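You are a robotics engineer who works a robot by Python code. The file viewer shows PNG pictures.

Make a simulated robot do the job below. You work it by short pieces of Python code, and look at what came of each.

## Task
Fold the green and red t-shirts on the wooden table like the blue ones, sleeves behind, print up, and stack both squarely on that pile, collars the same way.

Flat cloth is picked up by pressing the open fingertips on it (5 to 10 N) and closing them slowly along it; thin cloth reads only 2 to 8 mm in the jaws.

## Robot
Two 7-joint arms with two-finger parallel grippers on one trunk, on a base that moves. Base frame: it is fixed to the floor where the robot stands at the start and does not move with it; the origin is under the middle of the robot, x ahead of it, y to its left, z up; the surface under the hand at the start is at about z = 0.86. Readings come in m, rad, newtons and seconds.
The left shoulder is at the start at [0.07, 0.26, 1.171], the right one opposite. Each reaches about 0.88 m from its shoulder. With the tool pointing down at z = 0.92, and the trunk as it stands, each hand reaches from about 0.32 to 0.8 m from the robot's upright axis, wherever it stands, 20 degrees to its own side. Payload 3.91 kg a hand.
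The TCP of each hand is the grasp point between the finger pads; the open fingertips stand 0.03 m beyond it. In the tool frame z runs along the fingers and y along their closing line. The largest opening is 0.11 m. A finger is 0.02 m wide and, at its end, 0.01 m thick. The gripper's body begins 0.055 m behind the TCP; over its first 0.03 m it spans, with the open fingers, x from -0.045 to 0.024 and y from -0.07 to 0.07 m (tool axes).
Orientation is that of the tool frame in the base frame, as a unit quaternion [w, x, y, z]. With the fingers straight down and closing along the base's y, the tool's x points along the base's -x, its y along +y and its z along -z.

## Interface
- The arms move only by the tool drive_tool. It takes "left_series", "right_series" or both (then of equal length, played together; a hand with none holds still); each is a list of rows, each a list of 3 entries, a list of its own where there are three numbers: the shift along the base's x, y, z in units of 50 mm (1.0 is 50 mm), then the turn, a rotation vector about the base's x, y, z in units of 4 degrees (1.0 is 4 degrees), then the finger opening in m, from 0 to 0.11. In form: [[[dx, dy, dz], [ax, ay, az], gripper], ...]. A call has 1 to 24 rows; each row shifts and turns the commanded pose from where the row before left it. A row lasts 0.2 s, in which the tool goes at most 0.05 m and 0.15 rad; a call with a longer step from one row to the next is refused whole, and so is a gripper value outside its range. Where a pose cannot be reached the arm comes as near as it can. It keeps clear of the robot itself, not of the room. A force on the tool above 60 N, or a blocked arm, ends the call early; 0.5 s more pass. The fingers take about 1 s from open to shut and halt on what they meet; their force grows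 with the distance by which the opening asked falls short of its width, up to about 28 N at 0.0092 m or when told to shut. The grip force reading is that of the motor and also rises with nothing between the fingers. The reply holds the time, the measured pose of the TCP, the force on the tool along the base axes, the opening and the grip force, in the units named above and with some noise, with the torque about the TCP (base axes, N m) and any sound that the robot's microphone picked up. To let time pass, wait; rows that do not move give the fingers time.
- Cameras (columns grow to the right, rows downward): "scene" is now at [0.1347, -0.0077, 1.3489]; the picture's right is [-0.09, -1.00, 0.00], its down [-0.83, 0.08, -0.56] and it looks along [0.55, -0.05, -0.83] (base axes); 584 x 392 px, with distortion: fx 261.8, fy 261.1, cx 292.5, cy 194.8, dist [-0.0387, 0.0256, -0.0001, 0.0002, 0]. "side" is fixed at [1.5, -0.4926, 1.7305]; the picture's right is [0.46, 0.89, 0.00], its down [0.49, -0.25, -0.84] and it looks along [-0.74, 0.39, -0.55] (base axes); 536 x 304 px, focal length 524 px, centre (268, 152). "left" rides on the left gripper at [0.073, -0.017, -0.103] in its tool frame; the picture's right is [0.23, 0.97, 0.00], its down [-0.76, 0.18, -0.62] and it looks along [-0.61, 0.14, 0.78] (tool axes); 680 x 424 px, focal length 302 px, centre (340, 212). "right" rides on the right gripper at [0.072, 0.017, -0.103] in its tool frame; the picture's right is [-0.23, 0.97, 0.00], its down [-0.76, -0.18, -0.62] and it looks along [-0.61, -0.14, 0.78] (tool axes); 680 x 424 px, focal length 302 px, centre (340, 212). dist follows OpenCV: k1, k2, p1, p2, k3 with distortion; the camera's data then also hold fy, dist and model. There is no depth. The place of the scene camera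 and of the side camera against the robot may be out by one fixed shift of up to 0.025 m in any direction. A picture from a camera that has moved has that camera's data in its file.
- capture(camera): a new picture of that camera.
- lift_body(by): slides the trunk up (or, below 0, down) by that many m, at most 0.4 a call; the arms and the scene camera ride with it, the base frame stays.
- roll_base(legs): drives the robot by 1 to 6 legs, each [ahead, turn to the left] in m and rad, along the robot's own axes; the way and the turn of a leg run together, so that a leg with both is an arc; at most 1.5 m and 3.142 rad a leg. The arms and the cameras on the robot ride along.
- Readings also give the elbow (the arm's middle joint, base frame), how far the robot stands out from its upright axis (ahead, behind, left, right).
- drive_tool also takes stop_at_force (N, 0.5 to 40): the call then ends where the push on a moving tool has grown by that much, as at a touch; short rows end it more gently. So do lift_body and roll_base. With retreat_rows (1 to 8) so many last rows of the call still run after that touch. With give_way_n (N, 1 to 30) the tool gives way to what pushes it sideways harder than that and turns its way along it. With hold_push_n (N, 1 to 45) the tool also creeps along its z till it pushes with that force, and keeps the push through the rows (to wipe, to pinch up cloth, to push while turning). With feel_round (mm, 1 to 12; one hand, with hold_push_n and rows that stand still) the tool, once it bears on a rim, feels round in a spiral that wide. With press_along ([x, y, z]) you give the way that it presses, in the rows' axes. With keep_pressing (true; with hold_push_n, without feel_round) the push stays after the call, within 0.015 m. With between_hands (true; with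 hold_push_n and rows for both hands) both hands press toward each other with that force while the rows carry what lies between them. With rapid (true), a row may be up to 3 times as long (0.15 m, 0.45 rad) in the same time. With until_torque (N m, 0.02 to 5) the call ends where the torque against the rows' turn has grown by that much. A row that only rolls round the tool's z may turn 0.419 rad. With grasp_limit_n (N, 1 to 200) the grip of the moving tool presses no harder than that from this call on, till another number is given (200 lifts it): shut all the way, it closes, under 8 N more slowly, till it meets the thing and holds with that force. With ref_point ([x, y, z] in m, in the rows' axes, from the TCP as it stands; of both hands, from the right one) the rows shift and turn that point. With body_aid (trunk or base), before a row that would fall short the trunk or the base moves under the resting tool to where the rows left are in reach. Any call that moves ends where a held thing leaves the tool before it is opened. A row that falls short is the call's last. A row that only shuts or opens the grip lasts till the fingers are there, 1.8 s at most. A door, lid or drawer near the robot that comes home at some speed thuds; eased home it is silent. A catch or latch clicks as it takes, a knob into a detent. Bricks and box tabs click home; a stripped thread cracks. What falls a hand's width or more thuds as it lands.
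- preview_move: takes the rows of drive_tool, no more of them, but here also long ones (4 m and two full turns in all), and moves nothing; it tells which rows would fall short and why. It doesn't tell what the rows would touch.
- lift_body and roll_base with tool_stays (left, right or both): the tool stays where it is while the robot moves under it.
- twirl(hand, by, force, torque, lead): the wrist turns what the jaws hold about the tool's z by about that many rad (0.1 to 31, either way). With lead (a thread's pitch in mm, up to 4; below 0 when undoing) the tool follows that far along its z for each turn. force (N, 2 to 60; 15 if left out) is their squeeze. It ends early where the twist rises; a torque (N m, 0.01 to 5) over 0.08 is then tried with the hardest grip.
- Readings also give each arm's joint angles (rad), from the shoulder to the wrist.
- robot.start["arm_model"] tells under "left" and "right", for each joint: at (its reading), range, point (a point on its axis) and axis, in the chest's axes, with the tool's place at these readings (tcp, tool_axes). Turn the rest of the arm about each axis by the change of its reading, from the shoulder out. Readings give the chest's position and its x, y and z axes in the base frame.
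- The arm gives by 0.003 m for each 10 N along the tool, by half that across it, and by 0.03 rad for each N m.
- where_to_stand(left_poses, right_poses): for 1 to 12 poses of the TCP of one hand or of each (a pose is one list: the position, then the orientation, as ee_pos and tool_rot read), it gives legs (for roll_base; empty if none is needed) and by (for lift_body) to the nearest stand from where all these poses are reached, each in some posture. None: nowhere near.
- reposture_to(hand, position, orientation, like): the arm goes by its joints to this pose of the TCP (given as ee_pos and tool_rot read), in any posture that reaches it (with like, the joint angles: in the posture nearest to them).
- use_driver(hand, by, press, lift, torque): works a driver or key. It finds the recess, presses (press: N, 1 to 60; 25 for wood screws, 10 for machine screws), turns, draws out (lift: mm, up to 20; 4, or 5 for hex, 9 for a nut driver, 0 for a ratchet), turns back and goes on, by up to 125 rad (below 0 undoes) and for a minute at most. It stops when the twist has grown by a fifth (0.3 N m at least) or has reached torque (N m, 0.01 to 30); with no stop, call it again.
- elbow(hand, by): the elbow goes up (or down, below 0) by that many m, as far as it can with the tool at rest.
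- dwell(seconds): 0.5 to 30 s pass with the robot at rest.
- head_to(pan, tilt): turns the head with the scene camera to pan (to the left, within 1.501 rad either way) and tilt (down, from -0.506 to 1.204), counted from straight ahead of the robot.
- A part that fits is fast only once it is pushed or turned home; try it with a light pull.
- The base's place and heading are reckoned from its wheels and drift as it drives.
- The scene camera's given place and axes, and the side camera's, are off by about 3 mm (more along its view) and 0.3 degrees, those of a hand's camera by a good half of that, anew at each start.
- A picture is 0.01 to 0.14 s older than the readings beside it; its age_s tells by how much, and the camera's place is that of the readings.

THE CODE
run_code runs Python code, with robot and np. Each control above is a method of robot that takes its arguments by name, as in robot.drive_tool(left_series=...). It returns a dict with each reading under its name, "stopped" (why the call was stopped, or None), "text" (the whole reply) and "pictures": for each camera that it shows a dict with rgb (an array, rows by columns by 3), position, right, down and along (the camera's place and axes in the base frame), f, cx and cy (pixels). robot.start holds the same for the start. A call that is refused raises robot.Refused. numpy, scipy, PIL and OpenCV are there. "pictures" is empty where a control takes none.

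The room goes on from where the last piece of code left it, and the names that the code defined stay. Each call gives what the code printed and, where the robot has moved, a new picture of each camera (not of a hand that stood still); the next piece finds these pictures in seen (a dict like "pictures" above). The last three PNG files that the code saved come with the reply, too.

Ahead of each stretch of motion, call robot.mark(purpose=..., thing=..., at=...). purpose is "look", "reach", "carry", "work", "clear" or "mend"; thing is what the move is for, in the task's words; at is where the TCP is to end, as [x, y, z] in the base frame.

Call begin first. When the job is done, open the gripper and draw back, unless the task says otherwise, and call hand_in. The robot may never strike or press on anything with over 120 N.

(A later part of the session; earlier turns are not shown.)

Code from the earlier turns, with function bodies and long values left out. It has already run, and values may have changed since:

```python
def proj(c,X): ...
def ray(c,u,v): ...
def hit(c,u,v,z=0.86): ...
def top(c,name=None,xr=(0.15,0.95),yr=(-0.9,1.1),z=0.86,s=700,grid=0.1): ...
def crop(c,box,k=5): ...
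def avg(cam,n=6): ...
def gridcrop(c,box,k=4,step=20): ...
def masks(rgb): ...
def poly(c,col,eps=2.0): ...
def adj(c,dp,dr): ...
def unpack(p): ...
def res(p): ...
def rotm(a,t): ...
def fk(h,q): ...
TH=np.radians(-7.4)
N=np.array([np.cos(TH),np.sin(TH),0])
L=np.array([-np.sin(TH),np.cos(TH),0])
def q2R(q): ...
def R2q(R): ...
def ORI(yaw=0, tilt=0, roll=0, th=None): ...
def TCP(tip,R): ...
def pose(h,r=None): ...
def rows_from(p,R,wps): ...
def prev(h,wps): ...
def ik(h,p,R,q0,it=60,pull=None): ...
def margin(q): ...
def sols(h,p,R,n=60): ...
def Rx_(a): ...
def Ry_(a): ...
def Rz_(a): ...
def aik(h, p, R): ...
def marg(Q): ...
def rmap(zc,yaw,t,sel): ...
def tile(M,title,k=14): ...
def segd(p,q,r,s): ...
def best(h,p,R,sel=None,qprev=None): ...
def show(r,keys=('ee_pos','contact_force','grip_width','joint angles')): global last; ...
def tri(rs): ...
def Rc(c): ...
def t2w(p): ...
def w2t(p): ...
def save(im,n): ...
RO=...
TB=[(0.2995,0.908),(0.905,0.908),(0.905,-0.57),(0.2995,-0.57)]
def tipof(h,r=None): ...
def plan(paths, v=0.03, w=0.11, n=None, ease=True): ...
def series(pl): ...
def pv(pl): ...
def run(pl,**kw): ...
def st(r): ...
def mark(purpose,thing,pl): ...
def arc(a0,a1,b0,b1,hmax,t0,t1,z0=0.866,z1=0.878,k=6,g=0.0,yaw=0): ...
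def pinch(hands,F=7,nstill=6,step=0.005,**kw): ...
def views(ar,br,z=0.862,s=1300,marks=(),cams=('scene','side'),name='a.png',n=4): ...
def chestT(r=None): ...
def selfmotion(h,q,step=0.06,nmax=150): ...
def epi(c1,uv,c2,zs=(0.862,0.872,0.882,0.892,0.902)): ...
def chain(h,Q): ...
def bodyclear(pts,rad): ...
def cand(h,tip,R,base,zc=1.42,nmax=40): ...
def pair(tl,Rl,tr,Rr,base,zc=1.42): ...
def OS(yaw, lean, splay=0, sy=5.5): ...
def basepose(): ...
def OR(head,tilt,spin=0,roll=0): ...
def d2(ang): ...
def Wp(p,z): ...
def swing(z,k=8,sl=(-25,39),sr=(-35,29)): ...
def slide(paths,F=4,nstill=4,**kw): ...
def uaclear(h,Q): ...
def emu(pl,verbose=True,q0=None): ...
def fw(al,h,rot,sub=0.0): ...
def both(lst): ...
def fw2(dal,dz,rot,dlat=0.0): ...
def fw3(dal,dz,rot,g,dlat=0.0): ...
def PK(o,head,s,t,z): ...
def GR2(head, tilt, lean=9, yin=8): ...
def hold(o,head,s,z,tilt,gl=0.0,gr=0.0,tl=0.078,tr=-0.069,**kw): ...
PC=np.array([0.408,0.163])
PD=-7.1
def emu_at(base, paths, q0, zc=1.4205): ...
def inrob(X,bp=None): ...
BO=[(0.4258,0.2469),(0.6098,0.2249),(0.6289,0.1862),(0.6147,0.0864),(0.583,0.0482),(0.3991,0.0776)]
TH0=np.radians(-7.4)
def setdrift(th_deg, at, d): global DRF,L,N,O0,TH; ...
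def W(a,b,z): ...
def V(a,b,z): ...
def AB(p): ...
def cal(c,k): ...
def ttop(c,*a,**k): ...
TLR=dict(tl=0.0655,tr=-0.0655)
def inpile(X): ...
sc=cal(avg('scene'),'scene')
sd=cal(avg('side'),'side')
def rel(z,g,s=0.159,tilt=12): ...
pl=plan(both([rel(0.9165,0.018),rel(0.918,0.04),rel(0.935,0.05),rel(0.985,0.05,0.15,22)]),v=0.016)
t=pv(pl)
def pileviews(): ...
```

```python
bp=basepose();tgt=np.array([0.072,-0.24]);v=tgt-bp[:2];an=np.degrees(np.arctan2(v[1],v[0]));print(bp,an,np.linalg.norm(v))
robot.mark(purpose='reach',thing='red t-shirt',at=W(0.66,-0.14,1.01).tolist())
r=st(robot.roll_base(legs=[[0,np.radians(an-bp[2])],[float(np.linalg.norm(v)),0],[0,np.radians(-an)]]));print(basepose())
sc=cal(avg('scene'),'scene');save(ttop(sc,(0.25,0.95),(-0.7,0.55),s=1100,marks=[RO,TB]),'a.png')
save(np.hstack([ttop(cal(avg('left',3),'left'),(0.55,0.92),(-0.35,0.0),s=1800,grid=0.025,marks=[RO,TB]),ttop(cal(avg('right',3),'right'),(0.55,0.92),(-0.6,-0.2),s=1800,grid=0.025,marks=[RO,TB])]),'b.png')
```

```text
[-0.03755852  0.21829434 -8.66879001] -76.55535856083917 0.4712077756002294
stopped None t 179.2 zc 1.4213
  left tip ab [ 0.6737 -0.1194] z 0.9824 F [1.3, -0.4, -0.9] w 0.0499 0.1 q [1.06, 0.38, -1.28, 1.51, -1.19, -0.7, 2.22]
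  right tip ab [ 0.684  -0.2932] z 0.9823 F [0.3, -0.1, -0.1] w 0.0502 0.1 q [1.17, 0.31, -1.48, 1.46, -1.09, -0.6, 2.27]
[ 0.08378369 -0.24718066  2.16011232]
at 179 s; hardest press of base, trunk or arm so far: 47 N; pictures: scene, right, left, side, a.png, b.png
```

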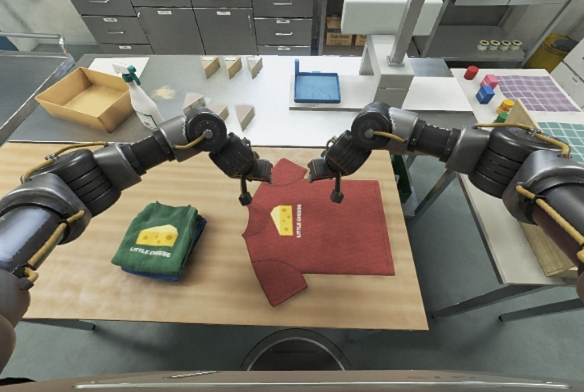

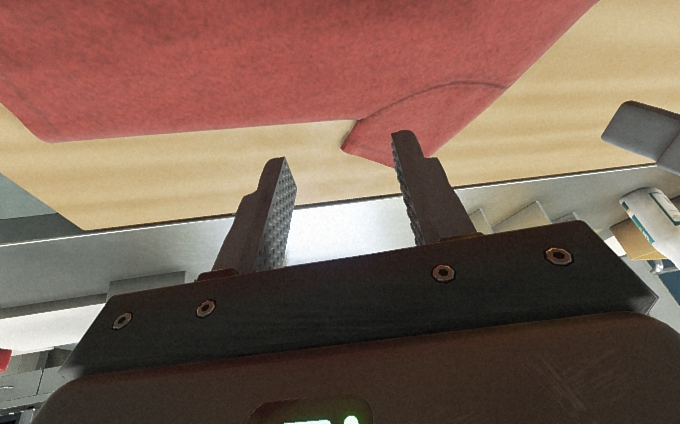

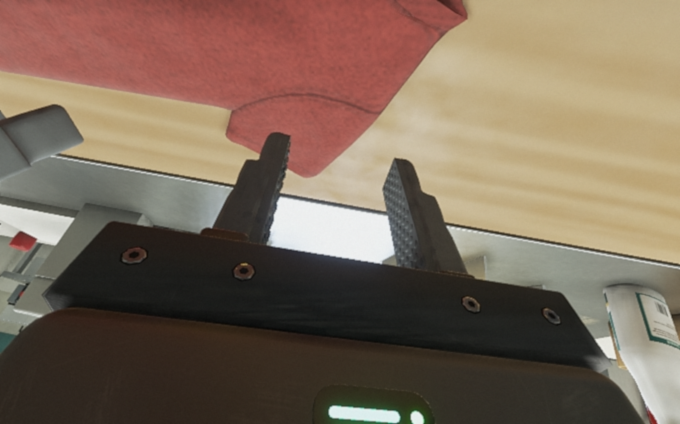

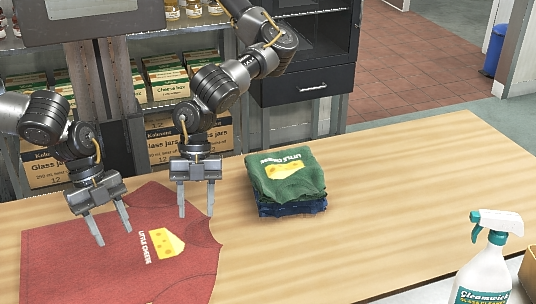

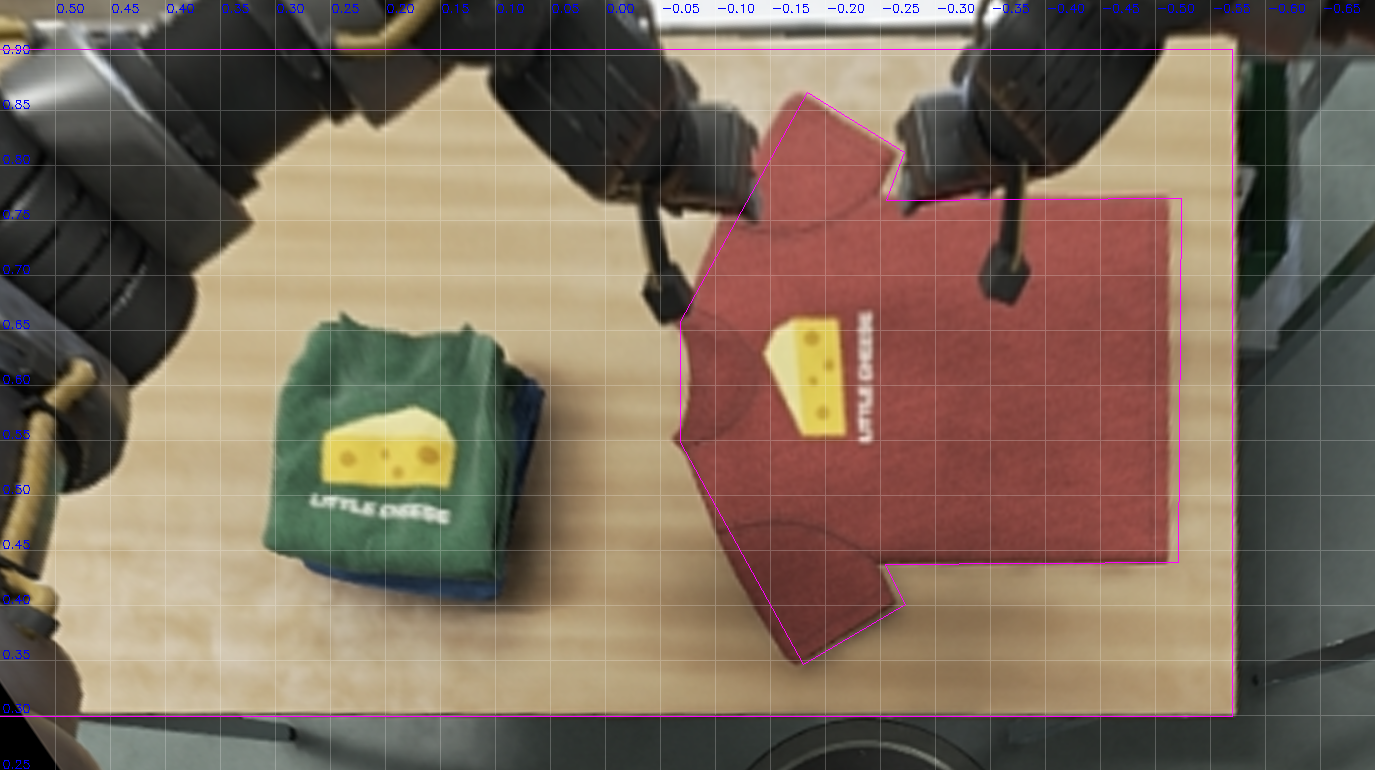

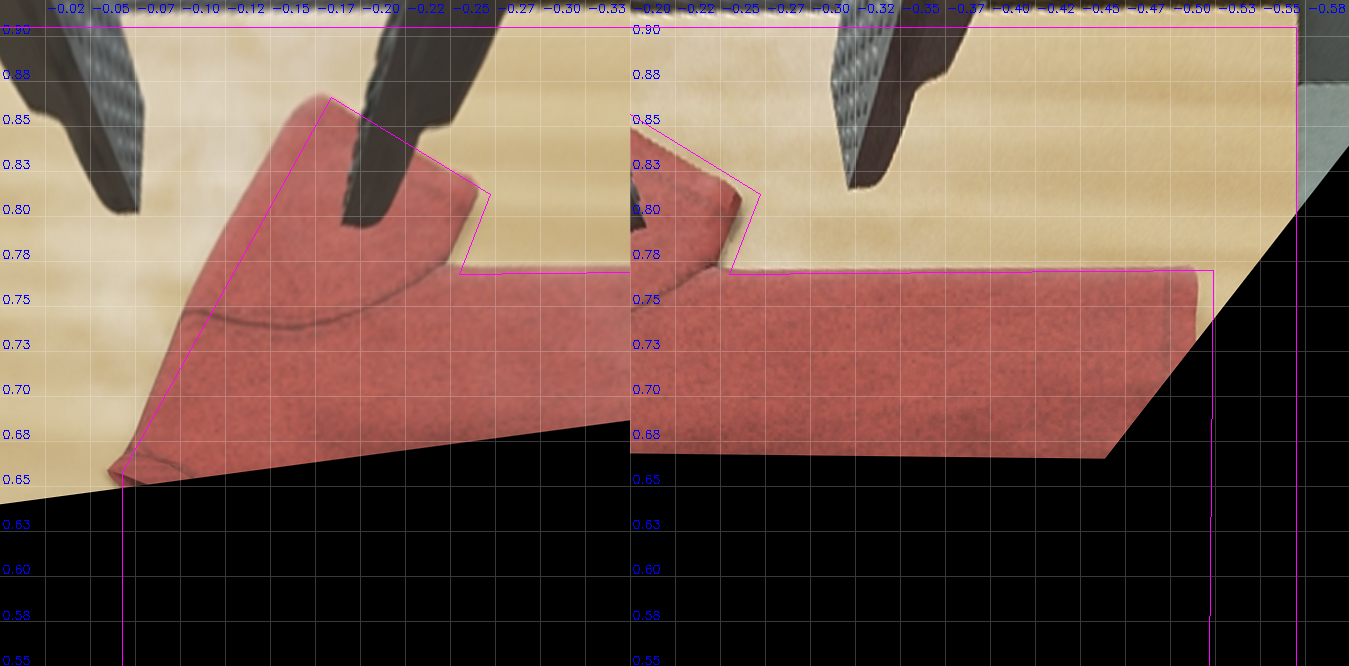

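```python
def adddrift(th,at,d):
    global TH,N,L,O0,DRF
    P_=W(at[0]+d[0],at[1]+d[1],0);DRF=DRF+np.radians(th);TH=TH0+DRF
    N=np.array([np.cos(TH),np.sin(TH),0]);L=np.array([-np.sin(TH),np.cos(TH),0]);O0=P_-at[0]*N-at[1]*L
adddrift(0,(0.6,-0.3),(0.001,0.009));print(basepose())
def r1(a,z,tilt,g=0.0,lean=12,bl=-0.118,br=-0.503):
    Rl,Rr=GR2(0,tilt,lean=lean,yin=90);return (W(a,bl,z),Rl,g),(W(a,br,z),Rr,g)
appr=[r1(0.69,0.93,6,0.04),r1(0.6925,0.875,0,0.04)]
lift=[r1(0.6925,0.865,0),r1(0.69,0.93,10),r1(0.70,1.06,35),r1(0.76,1.20,55),r1(0.84,1.235,62)]
lay=[r1(0.75,1.185,58),r1(0.615,1.065,52),r1(0.515,0.945,46),r1(0.465,0.88,42)]
pl=plan(both(appr),v=0.035,w=0.14);print(pv(pl));emu(pl)
pl=plan(both(appr+lift+lay),v=0.04);print(pv(pl));qs=emu(pl)
```

```text
[ 0.08278369 -0.25618066  2.16011232]
every row is in reach
 emu left err 0.0001 min j2 0.03 margin 0.29 (j5) ua 0.029 body 0.231 low 0.986 end [ 1.17  0.03 -1.75  0.51 -1.03  0.15  0.48]
 emu right err 0.0001 min j2 0.37 margin 0.40 (j5) ua 0.057 body 0.286 low 0.986 end [ 1.21  0.41 -1.87  0.85 -0.92  0.21  0.55]
 emu arm-arm 0.080
every row is in reach
 emu left err 0.0002 min j2 0.00 margin 0.18 (j3) ua 0.026 body 0.110 low 0.951 end [ 0.83  0.46 -2.38  1.95  1.11 -1.12 -0.41]
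 emu right err 0.0002 min j2 0.35 margin 0.29 (j4) ua 0.056 body 0.186 low 0.951 end [ 0.5   0.93 -1.88  2.03  0.77 -0.79 -0.48]
 emu arm-arm 0.074
at 179 s; hardest press of base, trunk or arm so far: 47 N; pictures: scene, side
```

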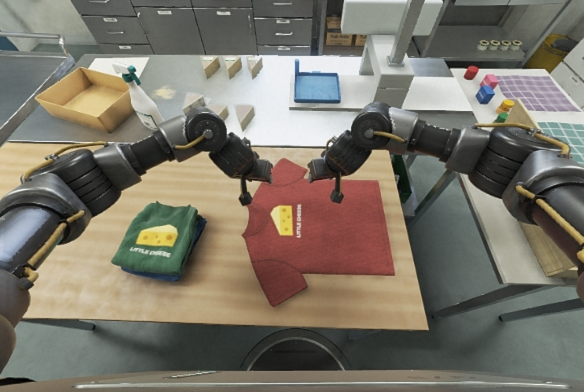

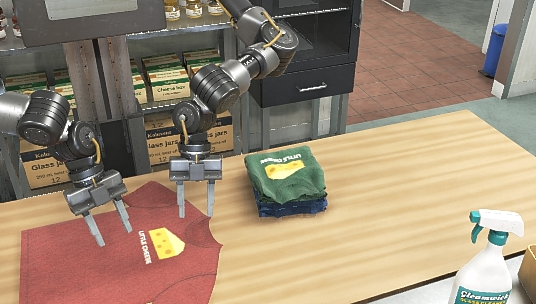

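```python
pl=plan(both(appr),v=0.035,w=0.14)
mark('reach','red t-shirt, fold line at shoulder and hem',pl)
r=run(pl)
a=[seen_ for seen_ in (avg('left',2)['rgb'],avg('right',2)['rgb'])];save(np.hstack(a),'a.png')
r=pinch(['left','right'],F=8,nstill=5,step=0.009)
```

```text
stopped None t 183.1 zc 1.4206
  left tip ab [ 0.693  -0.1184] z 0.8749 F [0.7, -0.3, 0.2] w 0.0409 0.0 q [1.17, 0.04, -1.75, 0.51, -1.03, 0.16, 0.47]
  right tip ab [ 0.6935 -0.5034] z 0.8751 F [0.3, -0.2, -0.1] w 0.0411 0.1 q [1.2, 0.41, -1.84, 0.83, -0.93, 0.2, 0.52]
stopped None t 187.2 zc 1.4206
  left tip ab [ 0.693  -0.1187] z 0.8638 F [0.0, -0.4, 8.3] w 0.0033 27.9 q [1.15, -0.05, -1.86, 0.33, -1.0, 0.29, 0.45]
  right tip ab [ 0.6934 -0.503 ] z 0.8643 F [0.8, 0.4, 8.0] w 0.0033 28.3 q [1.18, 0.38, -1.85, 0.76, -0.92, 0.23, 0.5]
at 187 s; hardest press of base, trunk or arm so far: 47 N; pictures: scene, right, left, side, a.png
```

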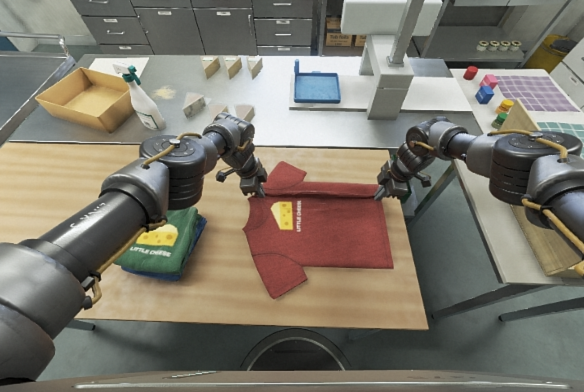

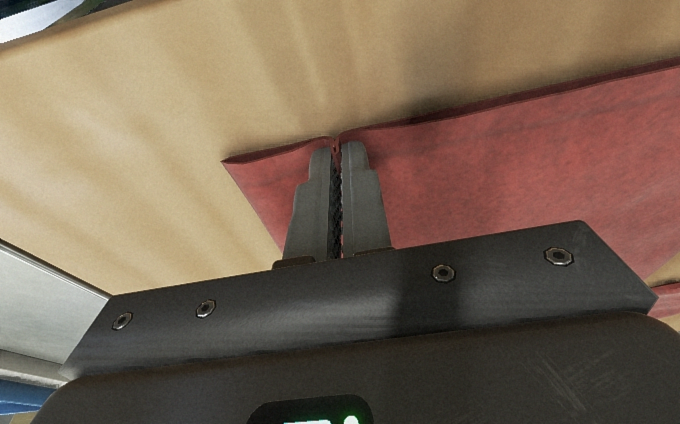

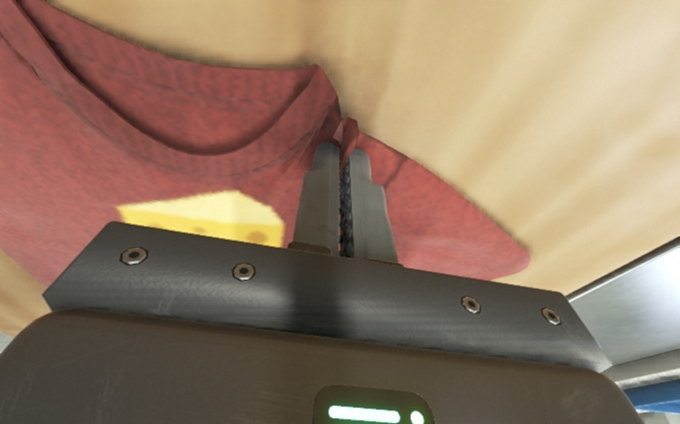

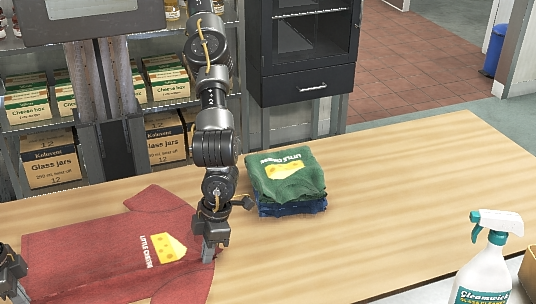

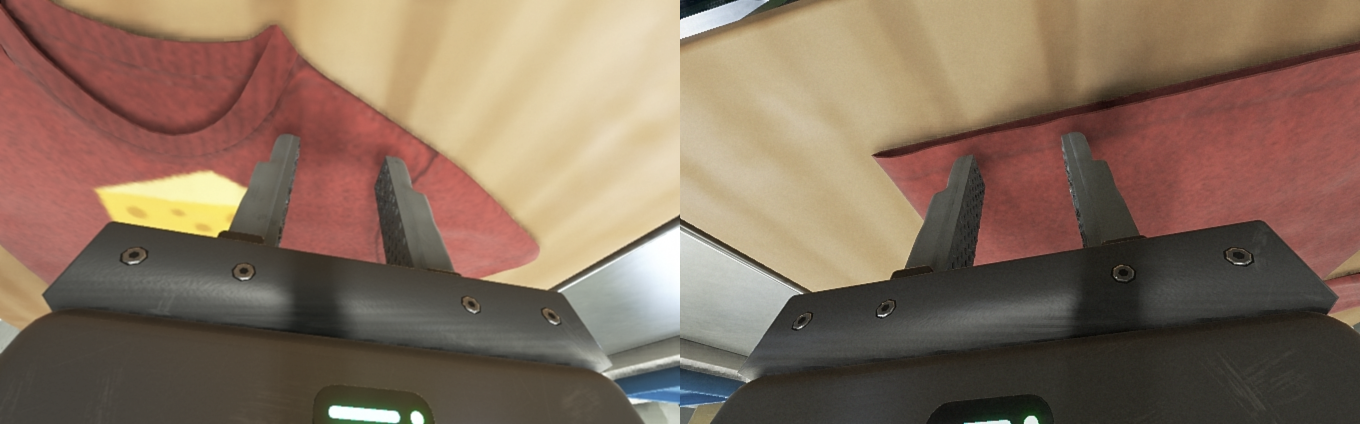

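```python
BB=dict(bl=-0.1165,br=-0.505)
lift=[r1(0.69,0.93,8,**BB),r1(0.70,1.06,32,**BB),r1(0.755,1.19,52,**BB),r1(0.835,1.24,60,**BB)]
pl=plan(both(lift),v=0.032);t=pv(pl);print(len(pl['left']),t);emu(pl);assert t.startswith('every')
mark('work','red t-shirt, lift to turn over',pl)
r=run(pl)
```

```text
16 every row is in reach
 emu left err 0.0001 min j2 0.10 margin 0.33 (j5) ua 0.034 body 0.238 low 0.993 end [ 1.35  0.48 -1.29  1.58 -0.71 -0.8   0.37]
 emu right err 0.0001 min j2 0.46 margin 0.55 (j5) ua 0.065 body 0.302 low 0.993 end [ 1.5   0.84 -1.57  1.69 -0.54 -0.58  0.42]
 emu arm-arm 0.331
stopped None t 191.8 zc 1.4211
  left tip ab [ 0.8345 -0.1162] z 1.2358 F [2.9, -0.8, -2.8] w 0.0031 28.3 q [1.44, 0.5, -1.45, 1.6, -0.65, -0.76, 0.47]
  right tip ab [ 0.8344 -0.5044] z 1.2364 F [0.5, 0.9, -0.4] w 0.0033 28.2 q [1.5, 0.84, -1.57, 1.71, -0.54, -0.6, 0.43]
at 192 s; hardest press of base, trunk or arm so far: 47 N; pictures: scene, right, left, side
```

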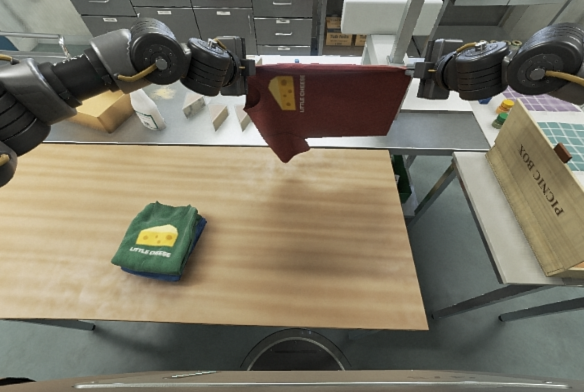

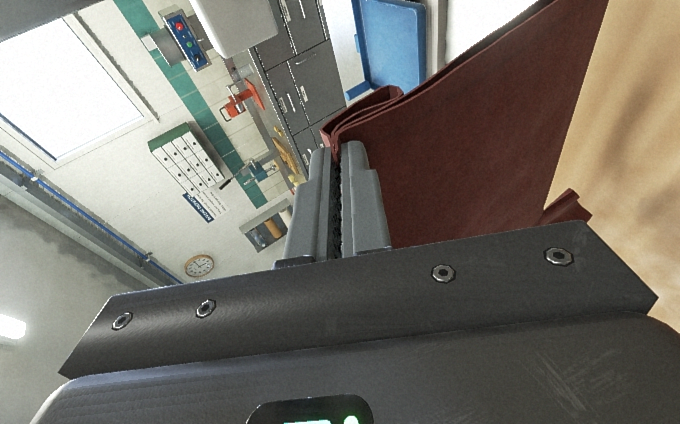

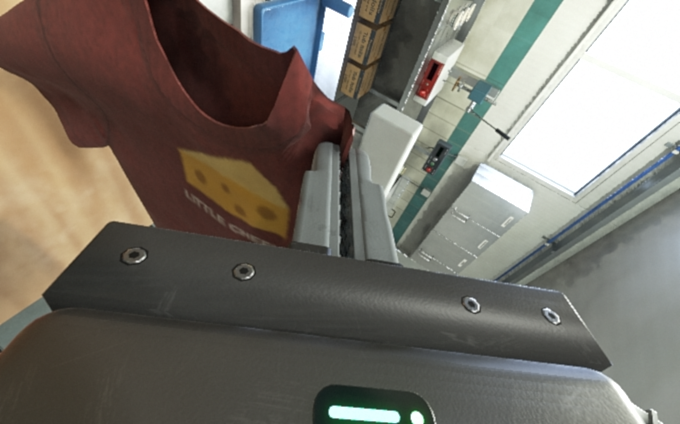

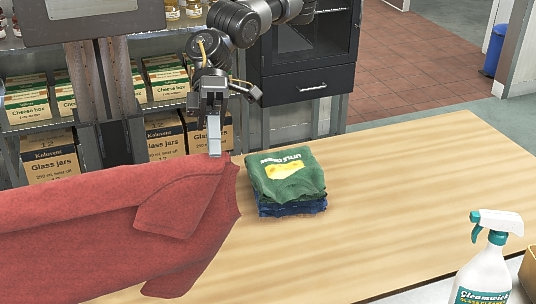

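```python
lay=[r1(0.79,1.207,58,**BB),r1(0.73,1.165,56,**BB),r1(0.615,1.06,52,**BB),r1(0.515,0.945,46,**BB),r1(0.462,0.882,42,**BB)]
pl=plan(both(lay),v=0.028);t=pv(pl);print(len(pl['left']),t);emu(pl);assert t.startswith('every')
mark('work','red t-shirt, lay print down',pl)
r=run(pl)
views((0.38,0.9),(-0.6,0.0),s=1150)
```

```text
22 every row is in reach
 emu left err 0.0001 min j2 0.47 margin 0.20 (j3) ua 0.066 body 0.108 low 0.953 end [ 0.82  0.47 -2.37  1.96  1.14 -1.12 -0.46]
 emu right err 0.0000 min j2 0.86 margin 0.30 (j4) ua 0.093 body 0.187 low 0.953 end [ 0.48  0.94 -1.86  2.04  0.77 -0.79 -0.49]
 emu arm-arm 0.332
stopped None t 198.3 zc 1.422
  left tip ab [ 0.4617 -0.1163] z 0.8825 F [2.3, -0.9, -1.9] w 0.0031 27.6 q [0.69, 0.55, -2.15, 1.97, 1.03, -1.07, -0.56]
  right tip ab [ 0.4616 -0.5052] z 0.8818 F [0.4, 0.6, -0.1] w 0.0031 28.3 q [0.49, 0.94, -1.88, 2.03, 0.78, -0.78, -0.5]
at 198 s; hardest press of base, trunk or arm so far: 47 N; pictures: scene, right, left, side, a.png
```

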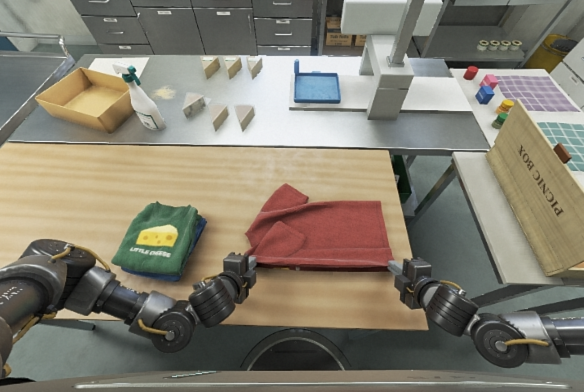

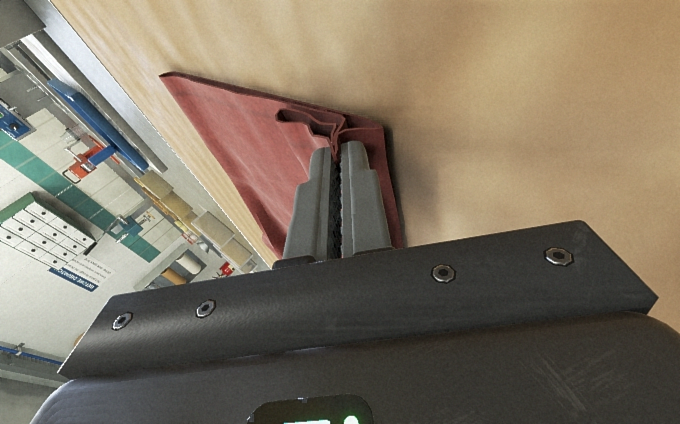

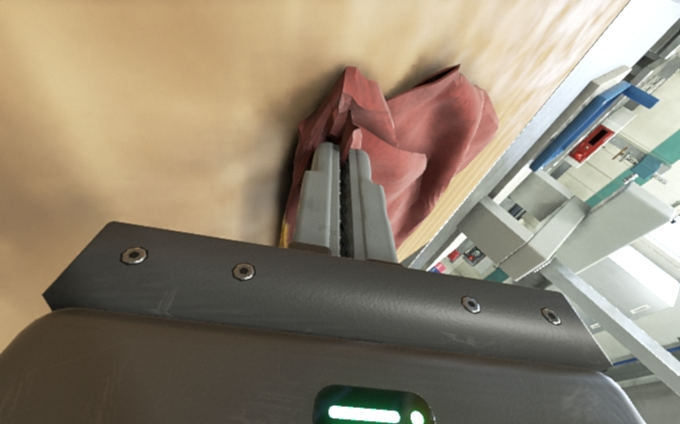

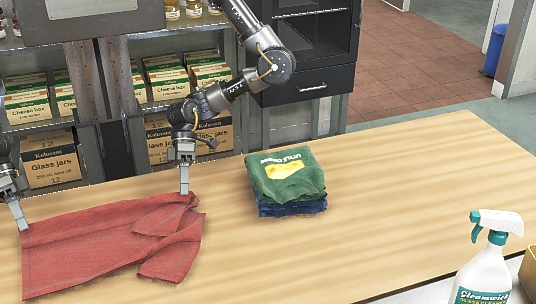

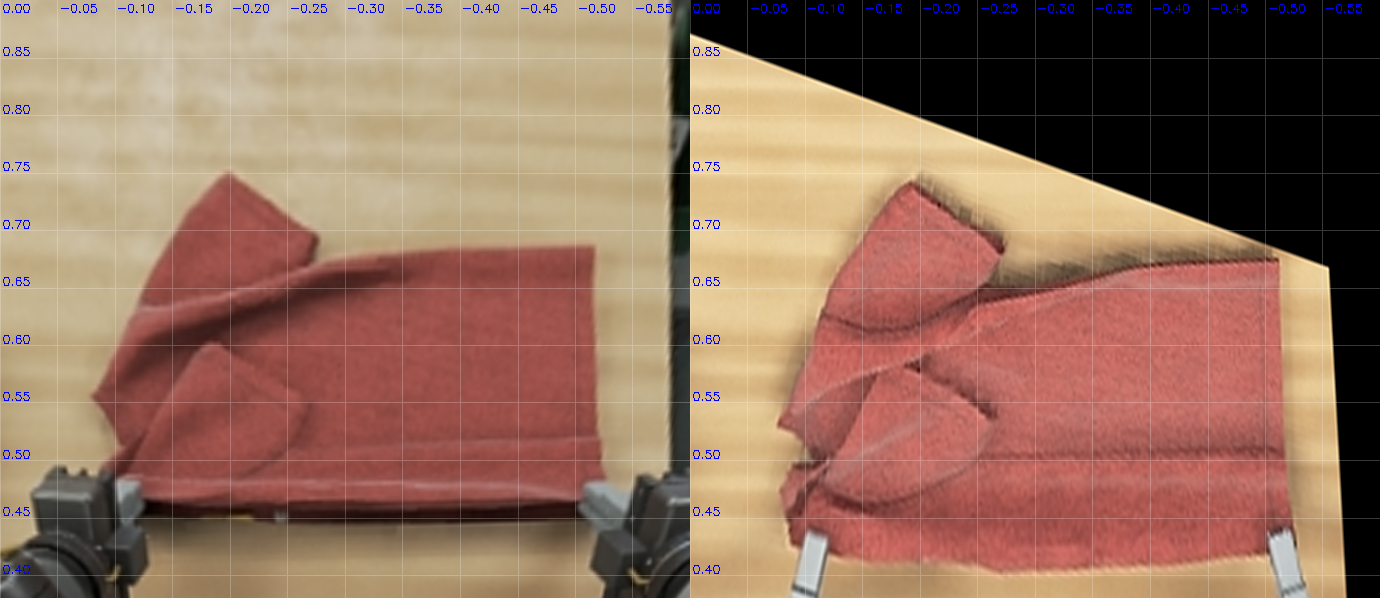

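```python
for tl_,ln in [(42,12),(35,18),(30,22)]:
    pl=plan(both([r1(0.425,0.895,tl_,lean=ln,**BB),r1(0.378,0.88,tl_,lean=ln,**BB)]),v=0.018);t=pv(pl);print(tl_,ln,t);emu(pl)
```

```text
42 12 every row is in reach
 emu left err 0.0002 min j2 0.50 margin 0.00 (j5) ua 0.068 body 0.043 low 0.951 end [ 0.37  0.52 -2.06  2.04  1.47 -0.92 -1.11]
 emu right err 0.0000 min j2 0.92 margin 0.33 (j5) ua 0.096 body 0.151 low 0.951 end [ 0.26  0.92 -1.91  2.11  1.13 -0.69 -0.81]
 emu arm-arm 0.332
35 18 every row is in reach
 emu left err 0.0000 min j2 0.58 margin 0.37 (j3) ua 0.074 body 0.075 low 0.959 end [ 0.58  0.62 -2.19  2.1   1.07 -0.98 -0.63]
 emu right err 0.0000 min j2 0.98 margin 0.36 (j4) ua 0.100 body 0.168 low 0.959 end [ 0.41  1.03 -1.94  2.13  0.76 -0.68 -0.47]
 emu arm-arm 0.340
30 22 every row is in reach
 emu left err 0.0001 min j2 0.59 margin 0.38 (j4) ua 0.075 body 0.095 low 0.962 end [ 0.68  0.7  -2.16  2.12  0.66 -0.94 -0.25]
 emu right err 0.0000 min j2 0.99 margin 0.37 (j4) ua 0.100 body 0.178 low 0.961 end [ 0.51  1.08 -1.96  2.13  0.51 -0.62 -0.24]
 emu arm-arm 0.341
at 198 s; hardest press of base, trunk or arm so far: 47 N; pictures: scene, side
```

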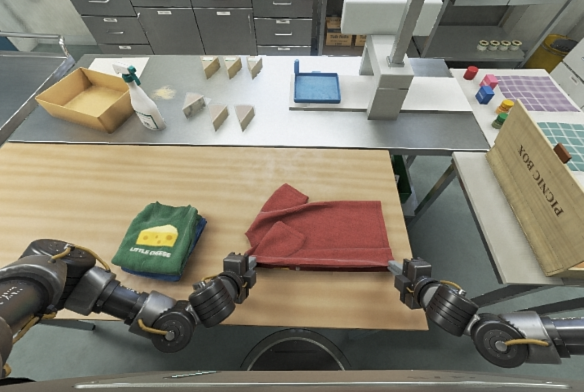

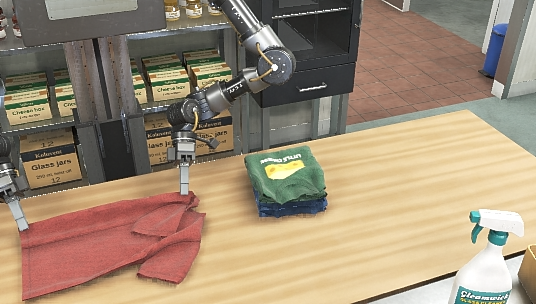

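```python
pl=plan(both([r1(0.425,0.895,38,lean=15,**BB),r1(0.376,0.88,36,lean=17,**BB)]),v=0.018);t=pv(pl);print(t);emu(pl);assert t.startswith('every')
mark('work','red t-shirt, pull flat',pl)
r=run(pl)
views((0.32,0.8),(-0.6,0.0),s=1150)
```

```text
every row is in reach
 emu left err 0.0002 min j2 0.56 margin 0.28 (j5) ua 0.073 body 0.069 low 0.959 end [ 0.57  0.59 -2.22  2.1   1.19 -0.98 -0.72]
 emu right err 0.0000 min j2 0.96 margin 0.36 (j4) ua 0.099 body 0.165 low 0.958 end [ 0.38  1.01 -1.95  2.13  0.83 -0.69 -0.53]
 emu arm-arm 0.336
stopped None t 199.9 zc 1.4208
  left tip ab [ 0.3759 -0.1159] z 0.8800 F [2.2, -1.0, -1.5] w 0.0031 28.0 q [0.48, 0.62, -2.09, 2.1, 1.15, -0.97, -0.79]
  right tip ab [ 0.3762 -0.5052] z 0.8806 F [0.4, 1.0, -0.2] w 0.0031 28.3 q [0.37, 1.02, -1.93, 2.14, 0.82, -0.69, -0.54]
at 200 s; hardest press of base, trunk or arm so far: 47 N; pictures: scene, right, left, side, a.png
```

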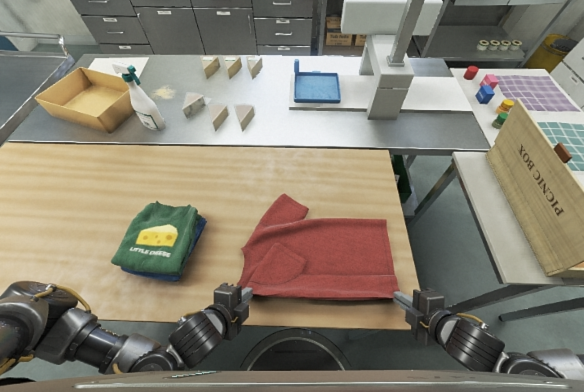

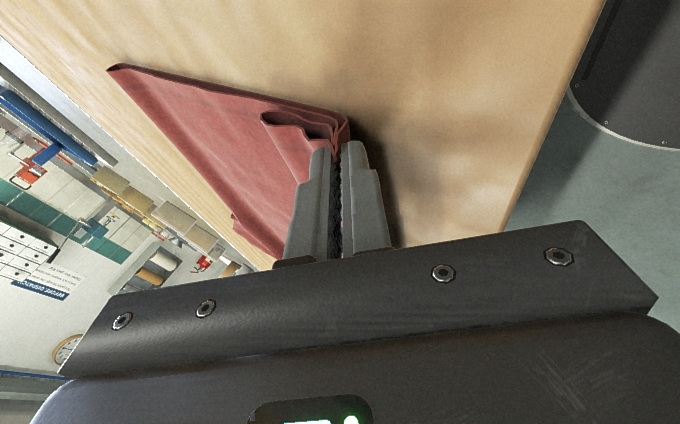

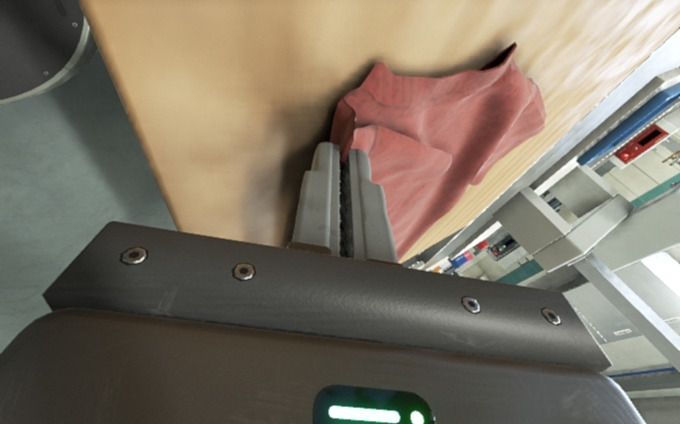

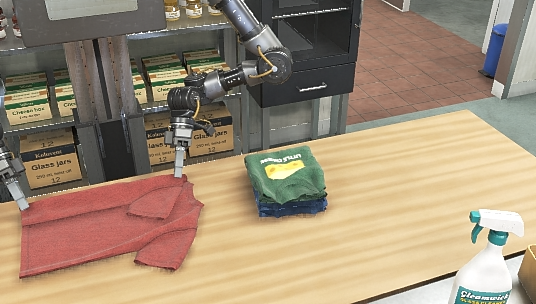

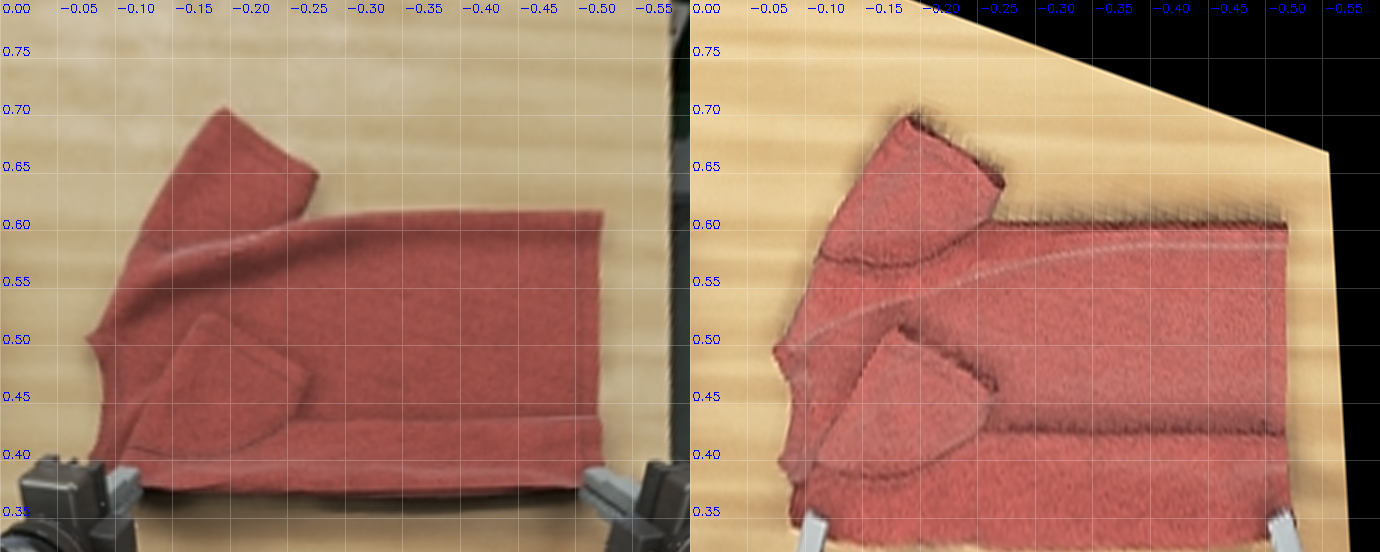

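```python
relz=[r1(0.376,0.881,36,0.018,lean=17,**BB),r1(0.364,0.898,34,0.022,lean=17,**BB),r1(0.385,0.94,28,0.026,lean=15,**BB)]
b=both(relz)
gl=[(W(0.53,-0.17,0.945),OR(-50,18,-10),0.03),(W(0.655,-0.203,0.915),OR(-36,3),0.032)]
gr=[(W(0.50,-0.50,0.945),OR(35,14,15),0.03),(W(0.59,-0.496,0.915),OR(0,0),0.03)]
pl=plan({'left':b['left']+gl,'right':b['right']+gr},v=0.028,w=0.13);t=pv(pl);print(len(pl['left']),t);emu(pl)
gl2=[(W(0.666,-0.209,0.876),OR(-36,-4),0.032)];gr2=[(W(0.595,-0.496,0.876),OR(0,-8),0.03)]
def rot_t(R,ang): return rotm(L,-np.radians(ang))@R
RLf=OR(-36,-4);RRf=OR(0,-8)
fl=[(W(0.652,-0.209,0.90),rot_t(RLf,10),0),(W(0.605,-0.207,0.93),rot_t(RLf,24),0),(W(0.545,-0.205,0.935),rot_t(RLf,38),0),(W(0.48,-0.205,0.90),rot_t(RLf,48),0)]
fr=[(W(0.588,-0.497,0.88),rot_t(RRf,10),0),(W(0.567,-0.499,0.893),rot_t(RRf,26),0),(W(0.537,-0.501,0.897),rot_t(RRf,42),0),(W(0.492,-0.502,0.881),rot_t(RRf,52),0)]
p2=plan({'left':b['left']+gl+gl2+fl,'right':b['right']+gr+gr2+fr},v=0.028,w=0.13);print(pv(p2));emu(p2)
```

```text
20 left hand would fall short: row 5, 6, 7 (row 5: the arm can't take that pose from this posture; short by 0.005 m and 0.017 rad; another posture of the arm reaches the last pose; with body_aid the robot looks for a place from which the rows are in reach)
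 emu left err 0.0002 min j2 -0.15 margin 0.00 (j3) ua 0.013 body 0.067 low 0.959 end [ 1.45 -0.15 -2.38  1.02 -0.77  0.24  2.25]
 emu right err 0.0002 min j2 0.53 margin 0.15 (j4) ua 0.070 body 0.161 low 0.959 end [ 1.37  0.53 -2.03  1.55 -1.01 -0.16  2.62]
 emu arm-arm 0.146
left hand would fall short: row 5, 6, 7 (row 5: the arm can't take that pose from this posture; short by 0.014 m and 0.07 rad; another posture of the arm reaches the last pose; with body_aid the robot looks for a place from which the rows are in reach)
 emu left err 0.0179 min j2 -0.40 margin 0.00 (j2) ua -0.030 body 0.035 low 0.959 end [ 0.99 -0.03 -2.57  1.78  1.21 -1.73  0.73]
 emu right err 0.0002 min j2 0.43 margin 0.00 (j3) ua 0.063 body 0.161 low 0.951 end [ 0.89  0.58 -2.57  1.95  1.45 -1.19  1.03]
 emu arm-arm 0.133
at 200 s; hardest press of base, trunk or arm so far: 47 N; pictures: scene, side
```

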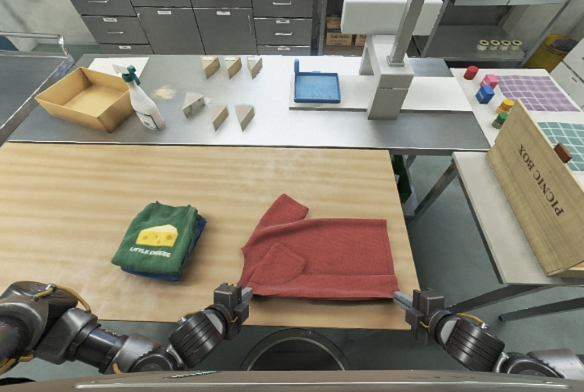

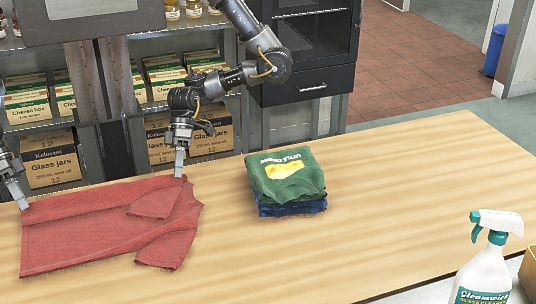

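```python
relz=[r1(0.376,0.881,36,0.018,lean=17,**BB),r1(0.366,0.897,33,0.022,lean=18,**BB),r1(0.385,0.93,26,0.026,lean=20,**BB)]
b=both(relz)
b['left']+=[(W(0.48,-0.10,0.94),OR(-45,26,-25),0.03)];b['right']+=[(W(0.48,-0.45,0.94),OR(45,22,25),0.03)]
pl=plan(b,v=0.026,w=0.12);t=pv(pl);print(len(pl['left']),t);emu(pl);assert t.startswith('every')
mark('clear','red t-shirt',pl)
r=run(pl)
robot.mark(purpose='reach',thing='red t-shirt, far sleeve and hem corner',at=W(0.50,-0.185,0.967).tolist())
r=st(robot.roll_base(legs=[[0,np.radians(-12)]]));print(basepose())
views((0.32,0.8),(-0.6,0.0),s=1150)
save(np.hstack([ttop(cal(avg('left',3),'left'),(0.45,0.76),(-0.35,-0.05),z=0.864,s=2200,grid=0.02),ttop(cal(avg('right',3),'right'),(0.45,0.76),(-0.6,-0.35),z=0.864,s=2200,grid=0.02)]),'b.png')
```

```text
9 every row is in reach
 emu left err 0.0001 min j2 0.52 margin 0.19 (j3) ua 0.070 body 0.068 low 0.959 end [ 1.41  0.52 -2.36  2.12 -0.33 -0.75  1.45]
 emu right err 0.0002 min j2 0.82 margin 0.20 (j4) ua 0.091 body 0.164 low 0.959 end [ 1.2   0.82 -1.99  2.16 -0.65 -0.72  1.36]
 emu arm-arm 0.290
stopped None t 203.2 zc 1.4211
  left tip ab [ 0.4815 -0.1006] z 0.9402 F [1.4, -0.6, -0.8] w 0.0297 0.1 q [1.27, 0.62, -2.13, 2.11, -0.48, -0.75, 1.37]
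  right tip ab [ 0.4802 -0.4503] z 0.9397 F [0.2, -0.1, -0.1] w 0.0297 0.1 q [1.2, 0.82, -1.99, 2.15, -0.64, -0.72, 1.35]
stopped None t 204.8 zc 1.4212
  left tip ab [ 0.5047 -0.1876] z 0.9401 F [1.4, -1.0, -0.9] w 0.0297 0.1 q [1.28, 0.62, -2.13, 2.11, -0.49, -0.75, 1.38]
  right tip ab [ 0.4315 -0.5293] z 0.9399 F [0.3, -0.4, -0.2] w 0.0297 0.1 q [1.2, 0.82, -1.99, 2.15, -0.64, -0.72, 1.35]
[  0.07468486  -0.25215836 -10.04388872]
at 205 s; hardest press of base, trunk or arm so far: 47 N; pictures: scene, right, left, side, a.png, b.png
```

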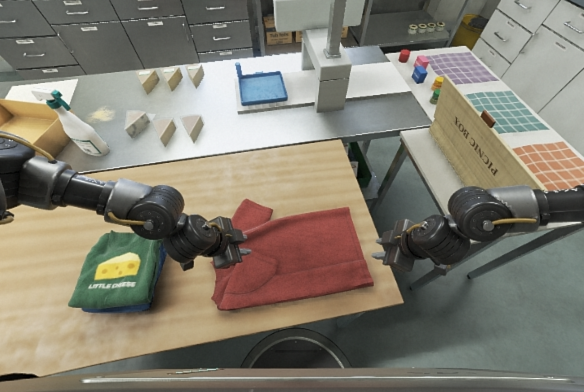

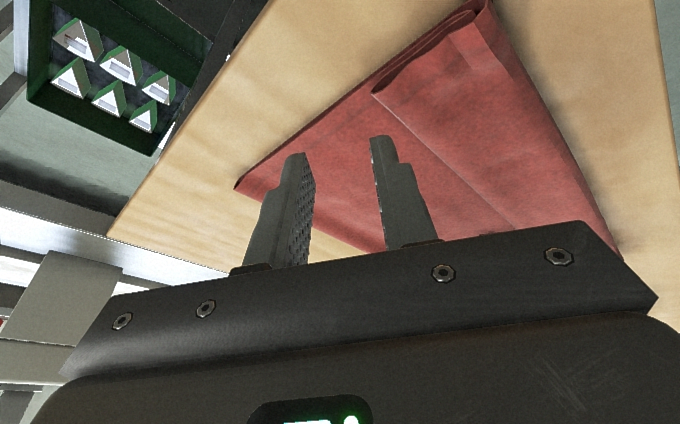

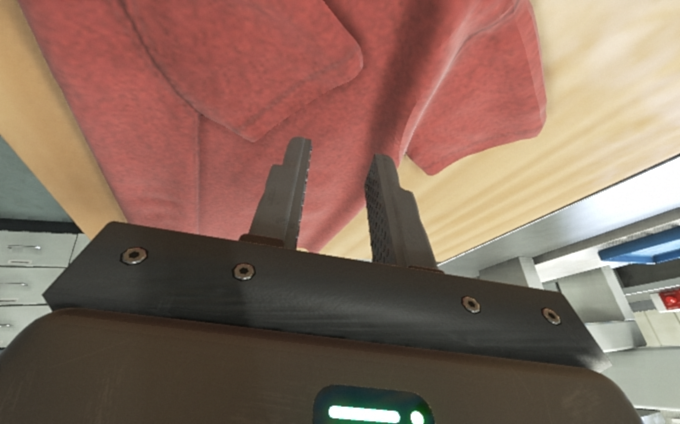

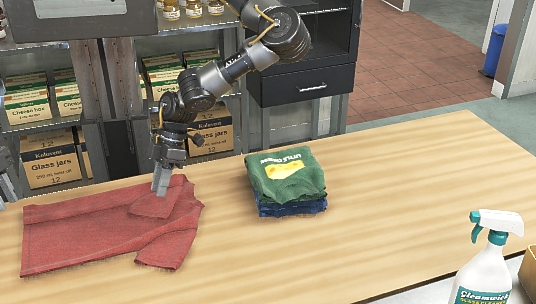

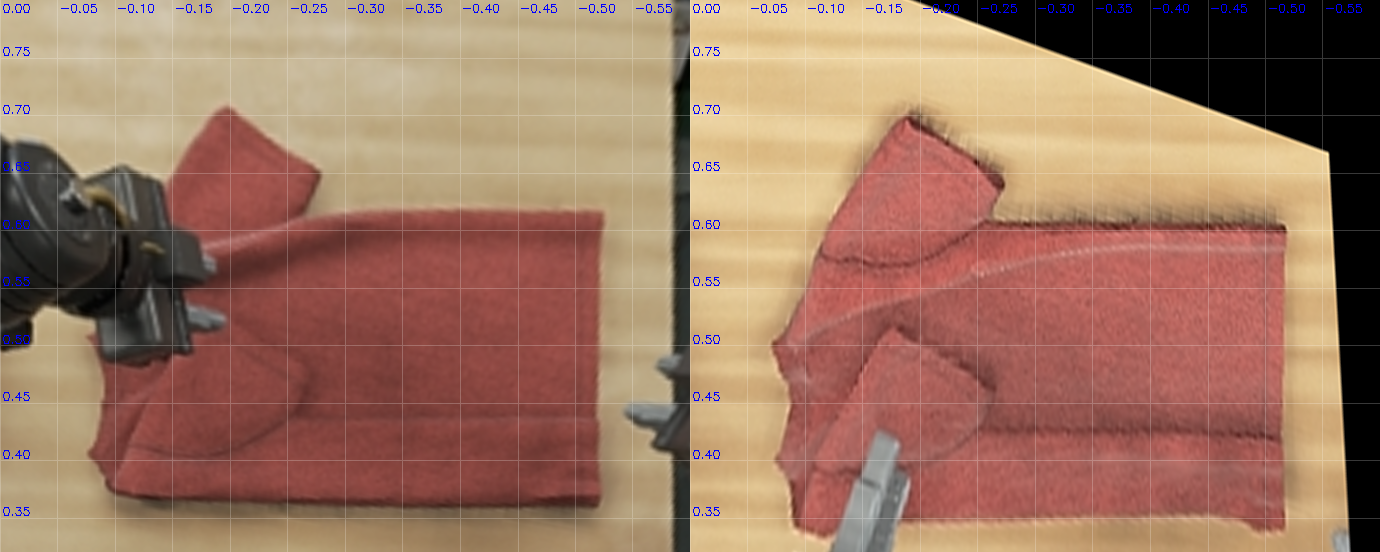

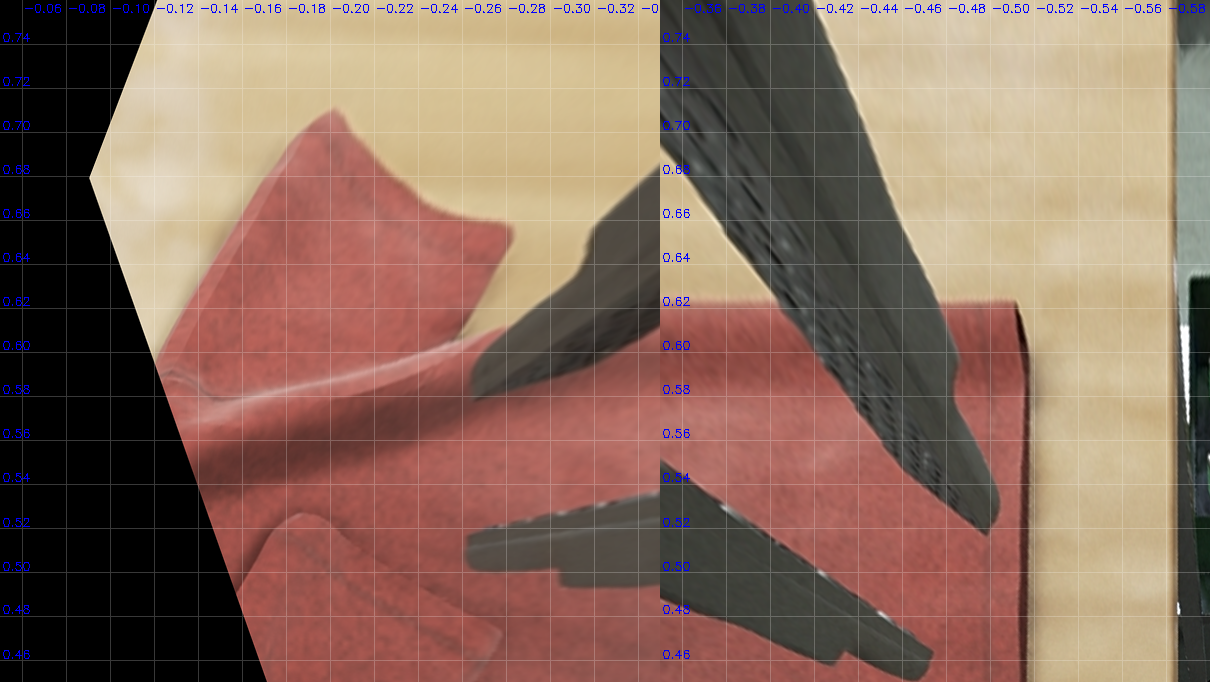

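```python
RLf=OR(-38,-4);RRf=OR(0,-6)
gl=[(W(0.63,-0.205,0.925),OR(-40,6),0.032),(W(0.664,-0.215,0.879),RLf,0.032)]
gr=[(W(0.565,-0.497,0.925),OR(12,4,5),0.031),(W(0.593,-0.489,0.879),RRf,0.031)]
def rot_t(R,ang,ax=0): return rotm(V(*d2(ax+90),0),-np.radians(ang))@R
fl=[(W(0.65,-0.215,0.90),rot_t(RLf,10,-20),0),(W(0.603,-0.213,0.928),rot_t(RLf,24,-20),0),(W(0.54,-0.211,0.933),rot_t(RLf,36,-20),0),(W(0.485,-0.21,0.905),rot_t(RLf,44,-20),0)]
fr=[(W(0.586,-0.490,0.881),rot_t(RRf,10,10),0),(W(0.563,-0.492,0.894),rot_t(RRf,24,10),0),(W(0.532,-0.494,0.898),rot_t(RRf,38,10),0),(W(0.497,-0.495,0.884),rot_t(RRf,46,10),0)]
pl=plan({'left':gl,'right':gr},v=0.03,w=0.13);t=pv(pl);print(t);emu(pl)
p2=plan({'left':gl+fl,'right':gr+fr},v=0.028,w=0.13);print(pv(p2));emu(p2)
```

```text
every row is in reach
 emu left err 0.0001 min j2 0.05 margin 0.42 (j5) ua 0.030 body 0.214 low 0.993 end [ 1.29  0.05 -2.09  0.88 -1.05  0.13  2.  ]
 emu right err 0.0000 min j2 0.12 margin 0.30 (j5) ua 0.036 body 0.223 low 0.993 end [ 1.23  0.12 -1.88  0.93 -1.17 -0.01  2.25]
 emu arm-arm 0.121
every row is in reach
 emu left err 0.0006 min j2 0.09 margin 0.00 (j5) ua 0.034 body 0.100 low 0.981 end [ 0.89  0.29 -1.89  1.99 -1.47 -1.51  2.9 ]
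 emu right err 0.0002 min j2 0.15 margin 0.31 (j5) ua 0.039 body 0.195 low 0.961 end [ 0.96  0.66 -2.13  1.92  0.3  -0.97  1.63]
 emu arm-arm 0.124
at 205 s; hardest press of base, trunk or arm so far: 47 N; pictures: scene, side
```

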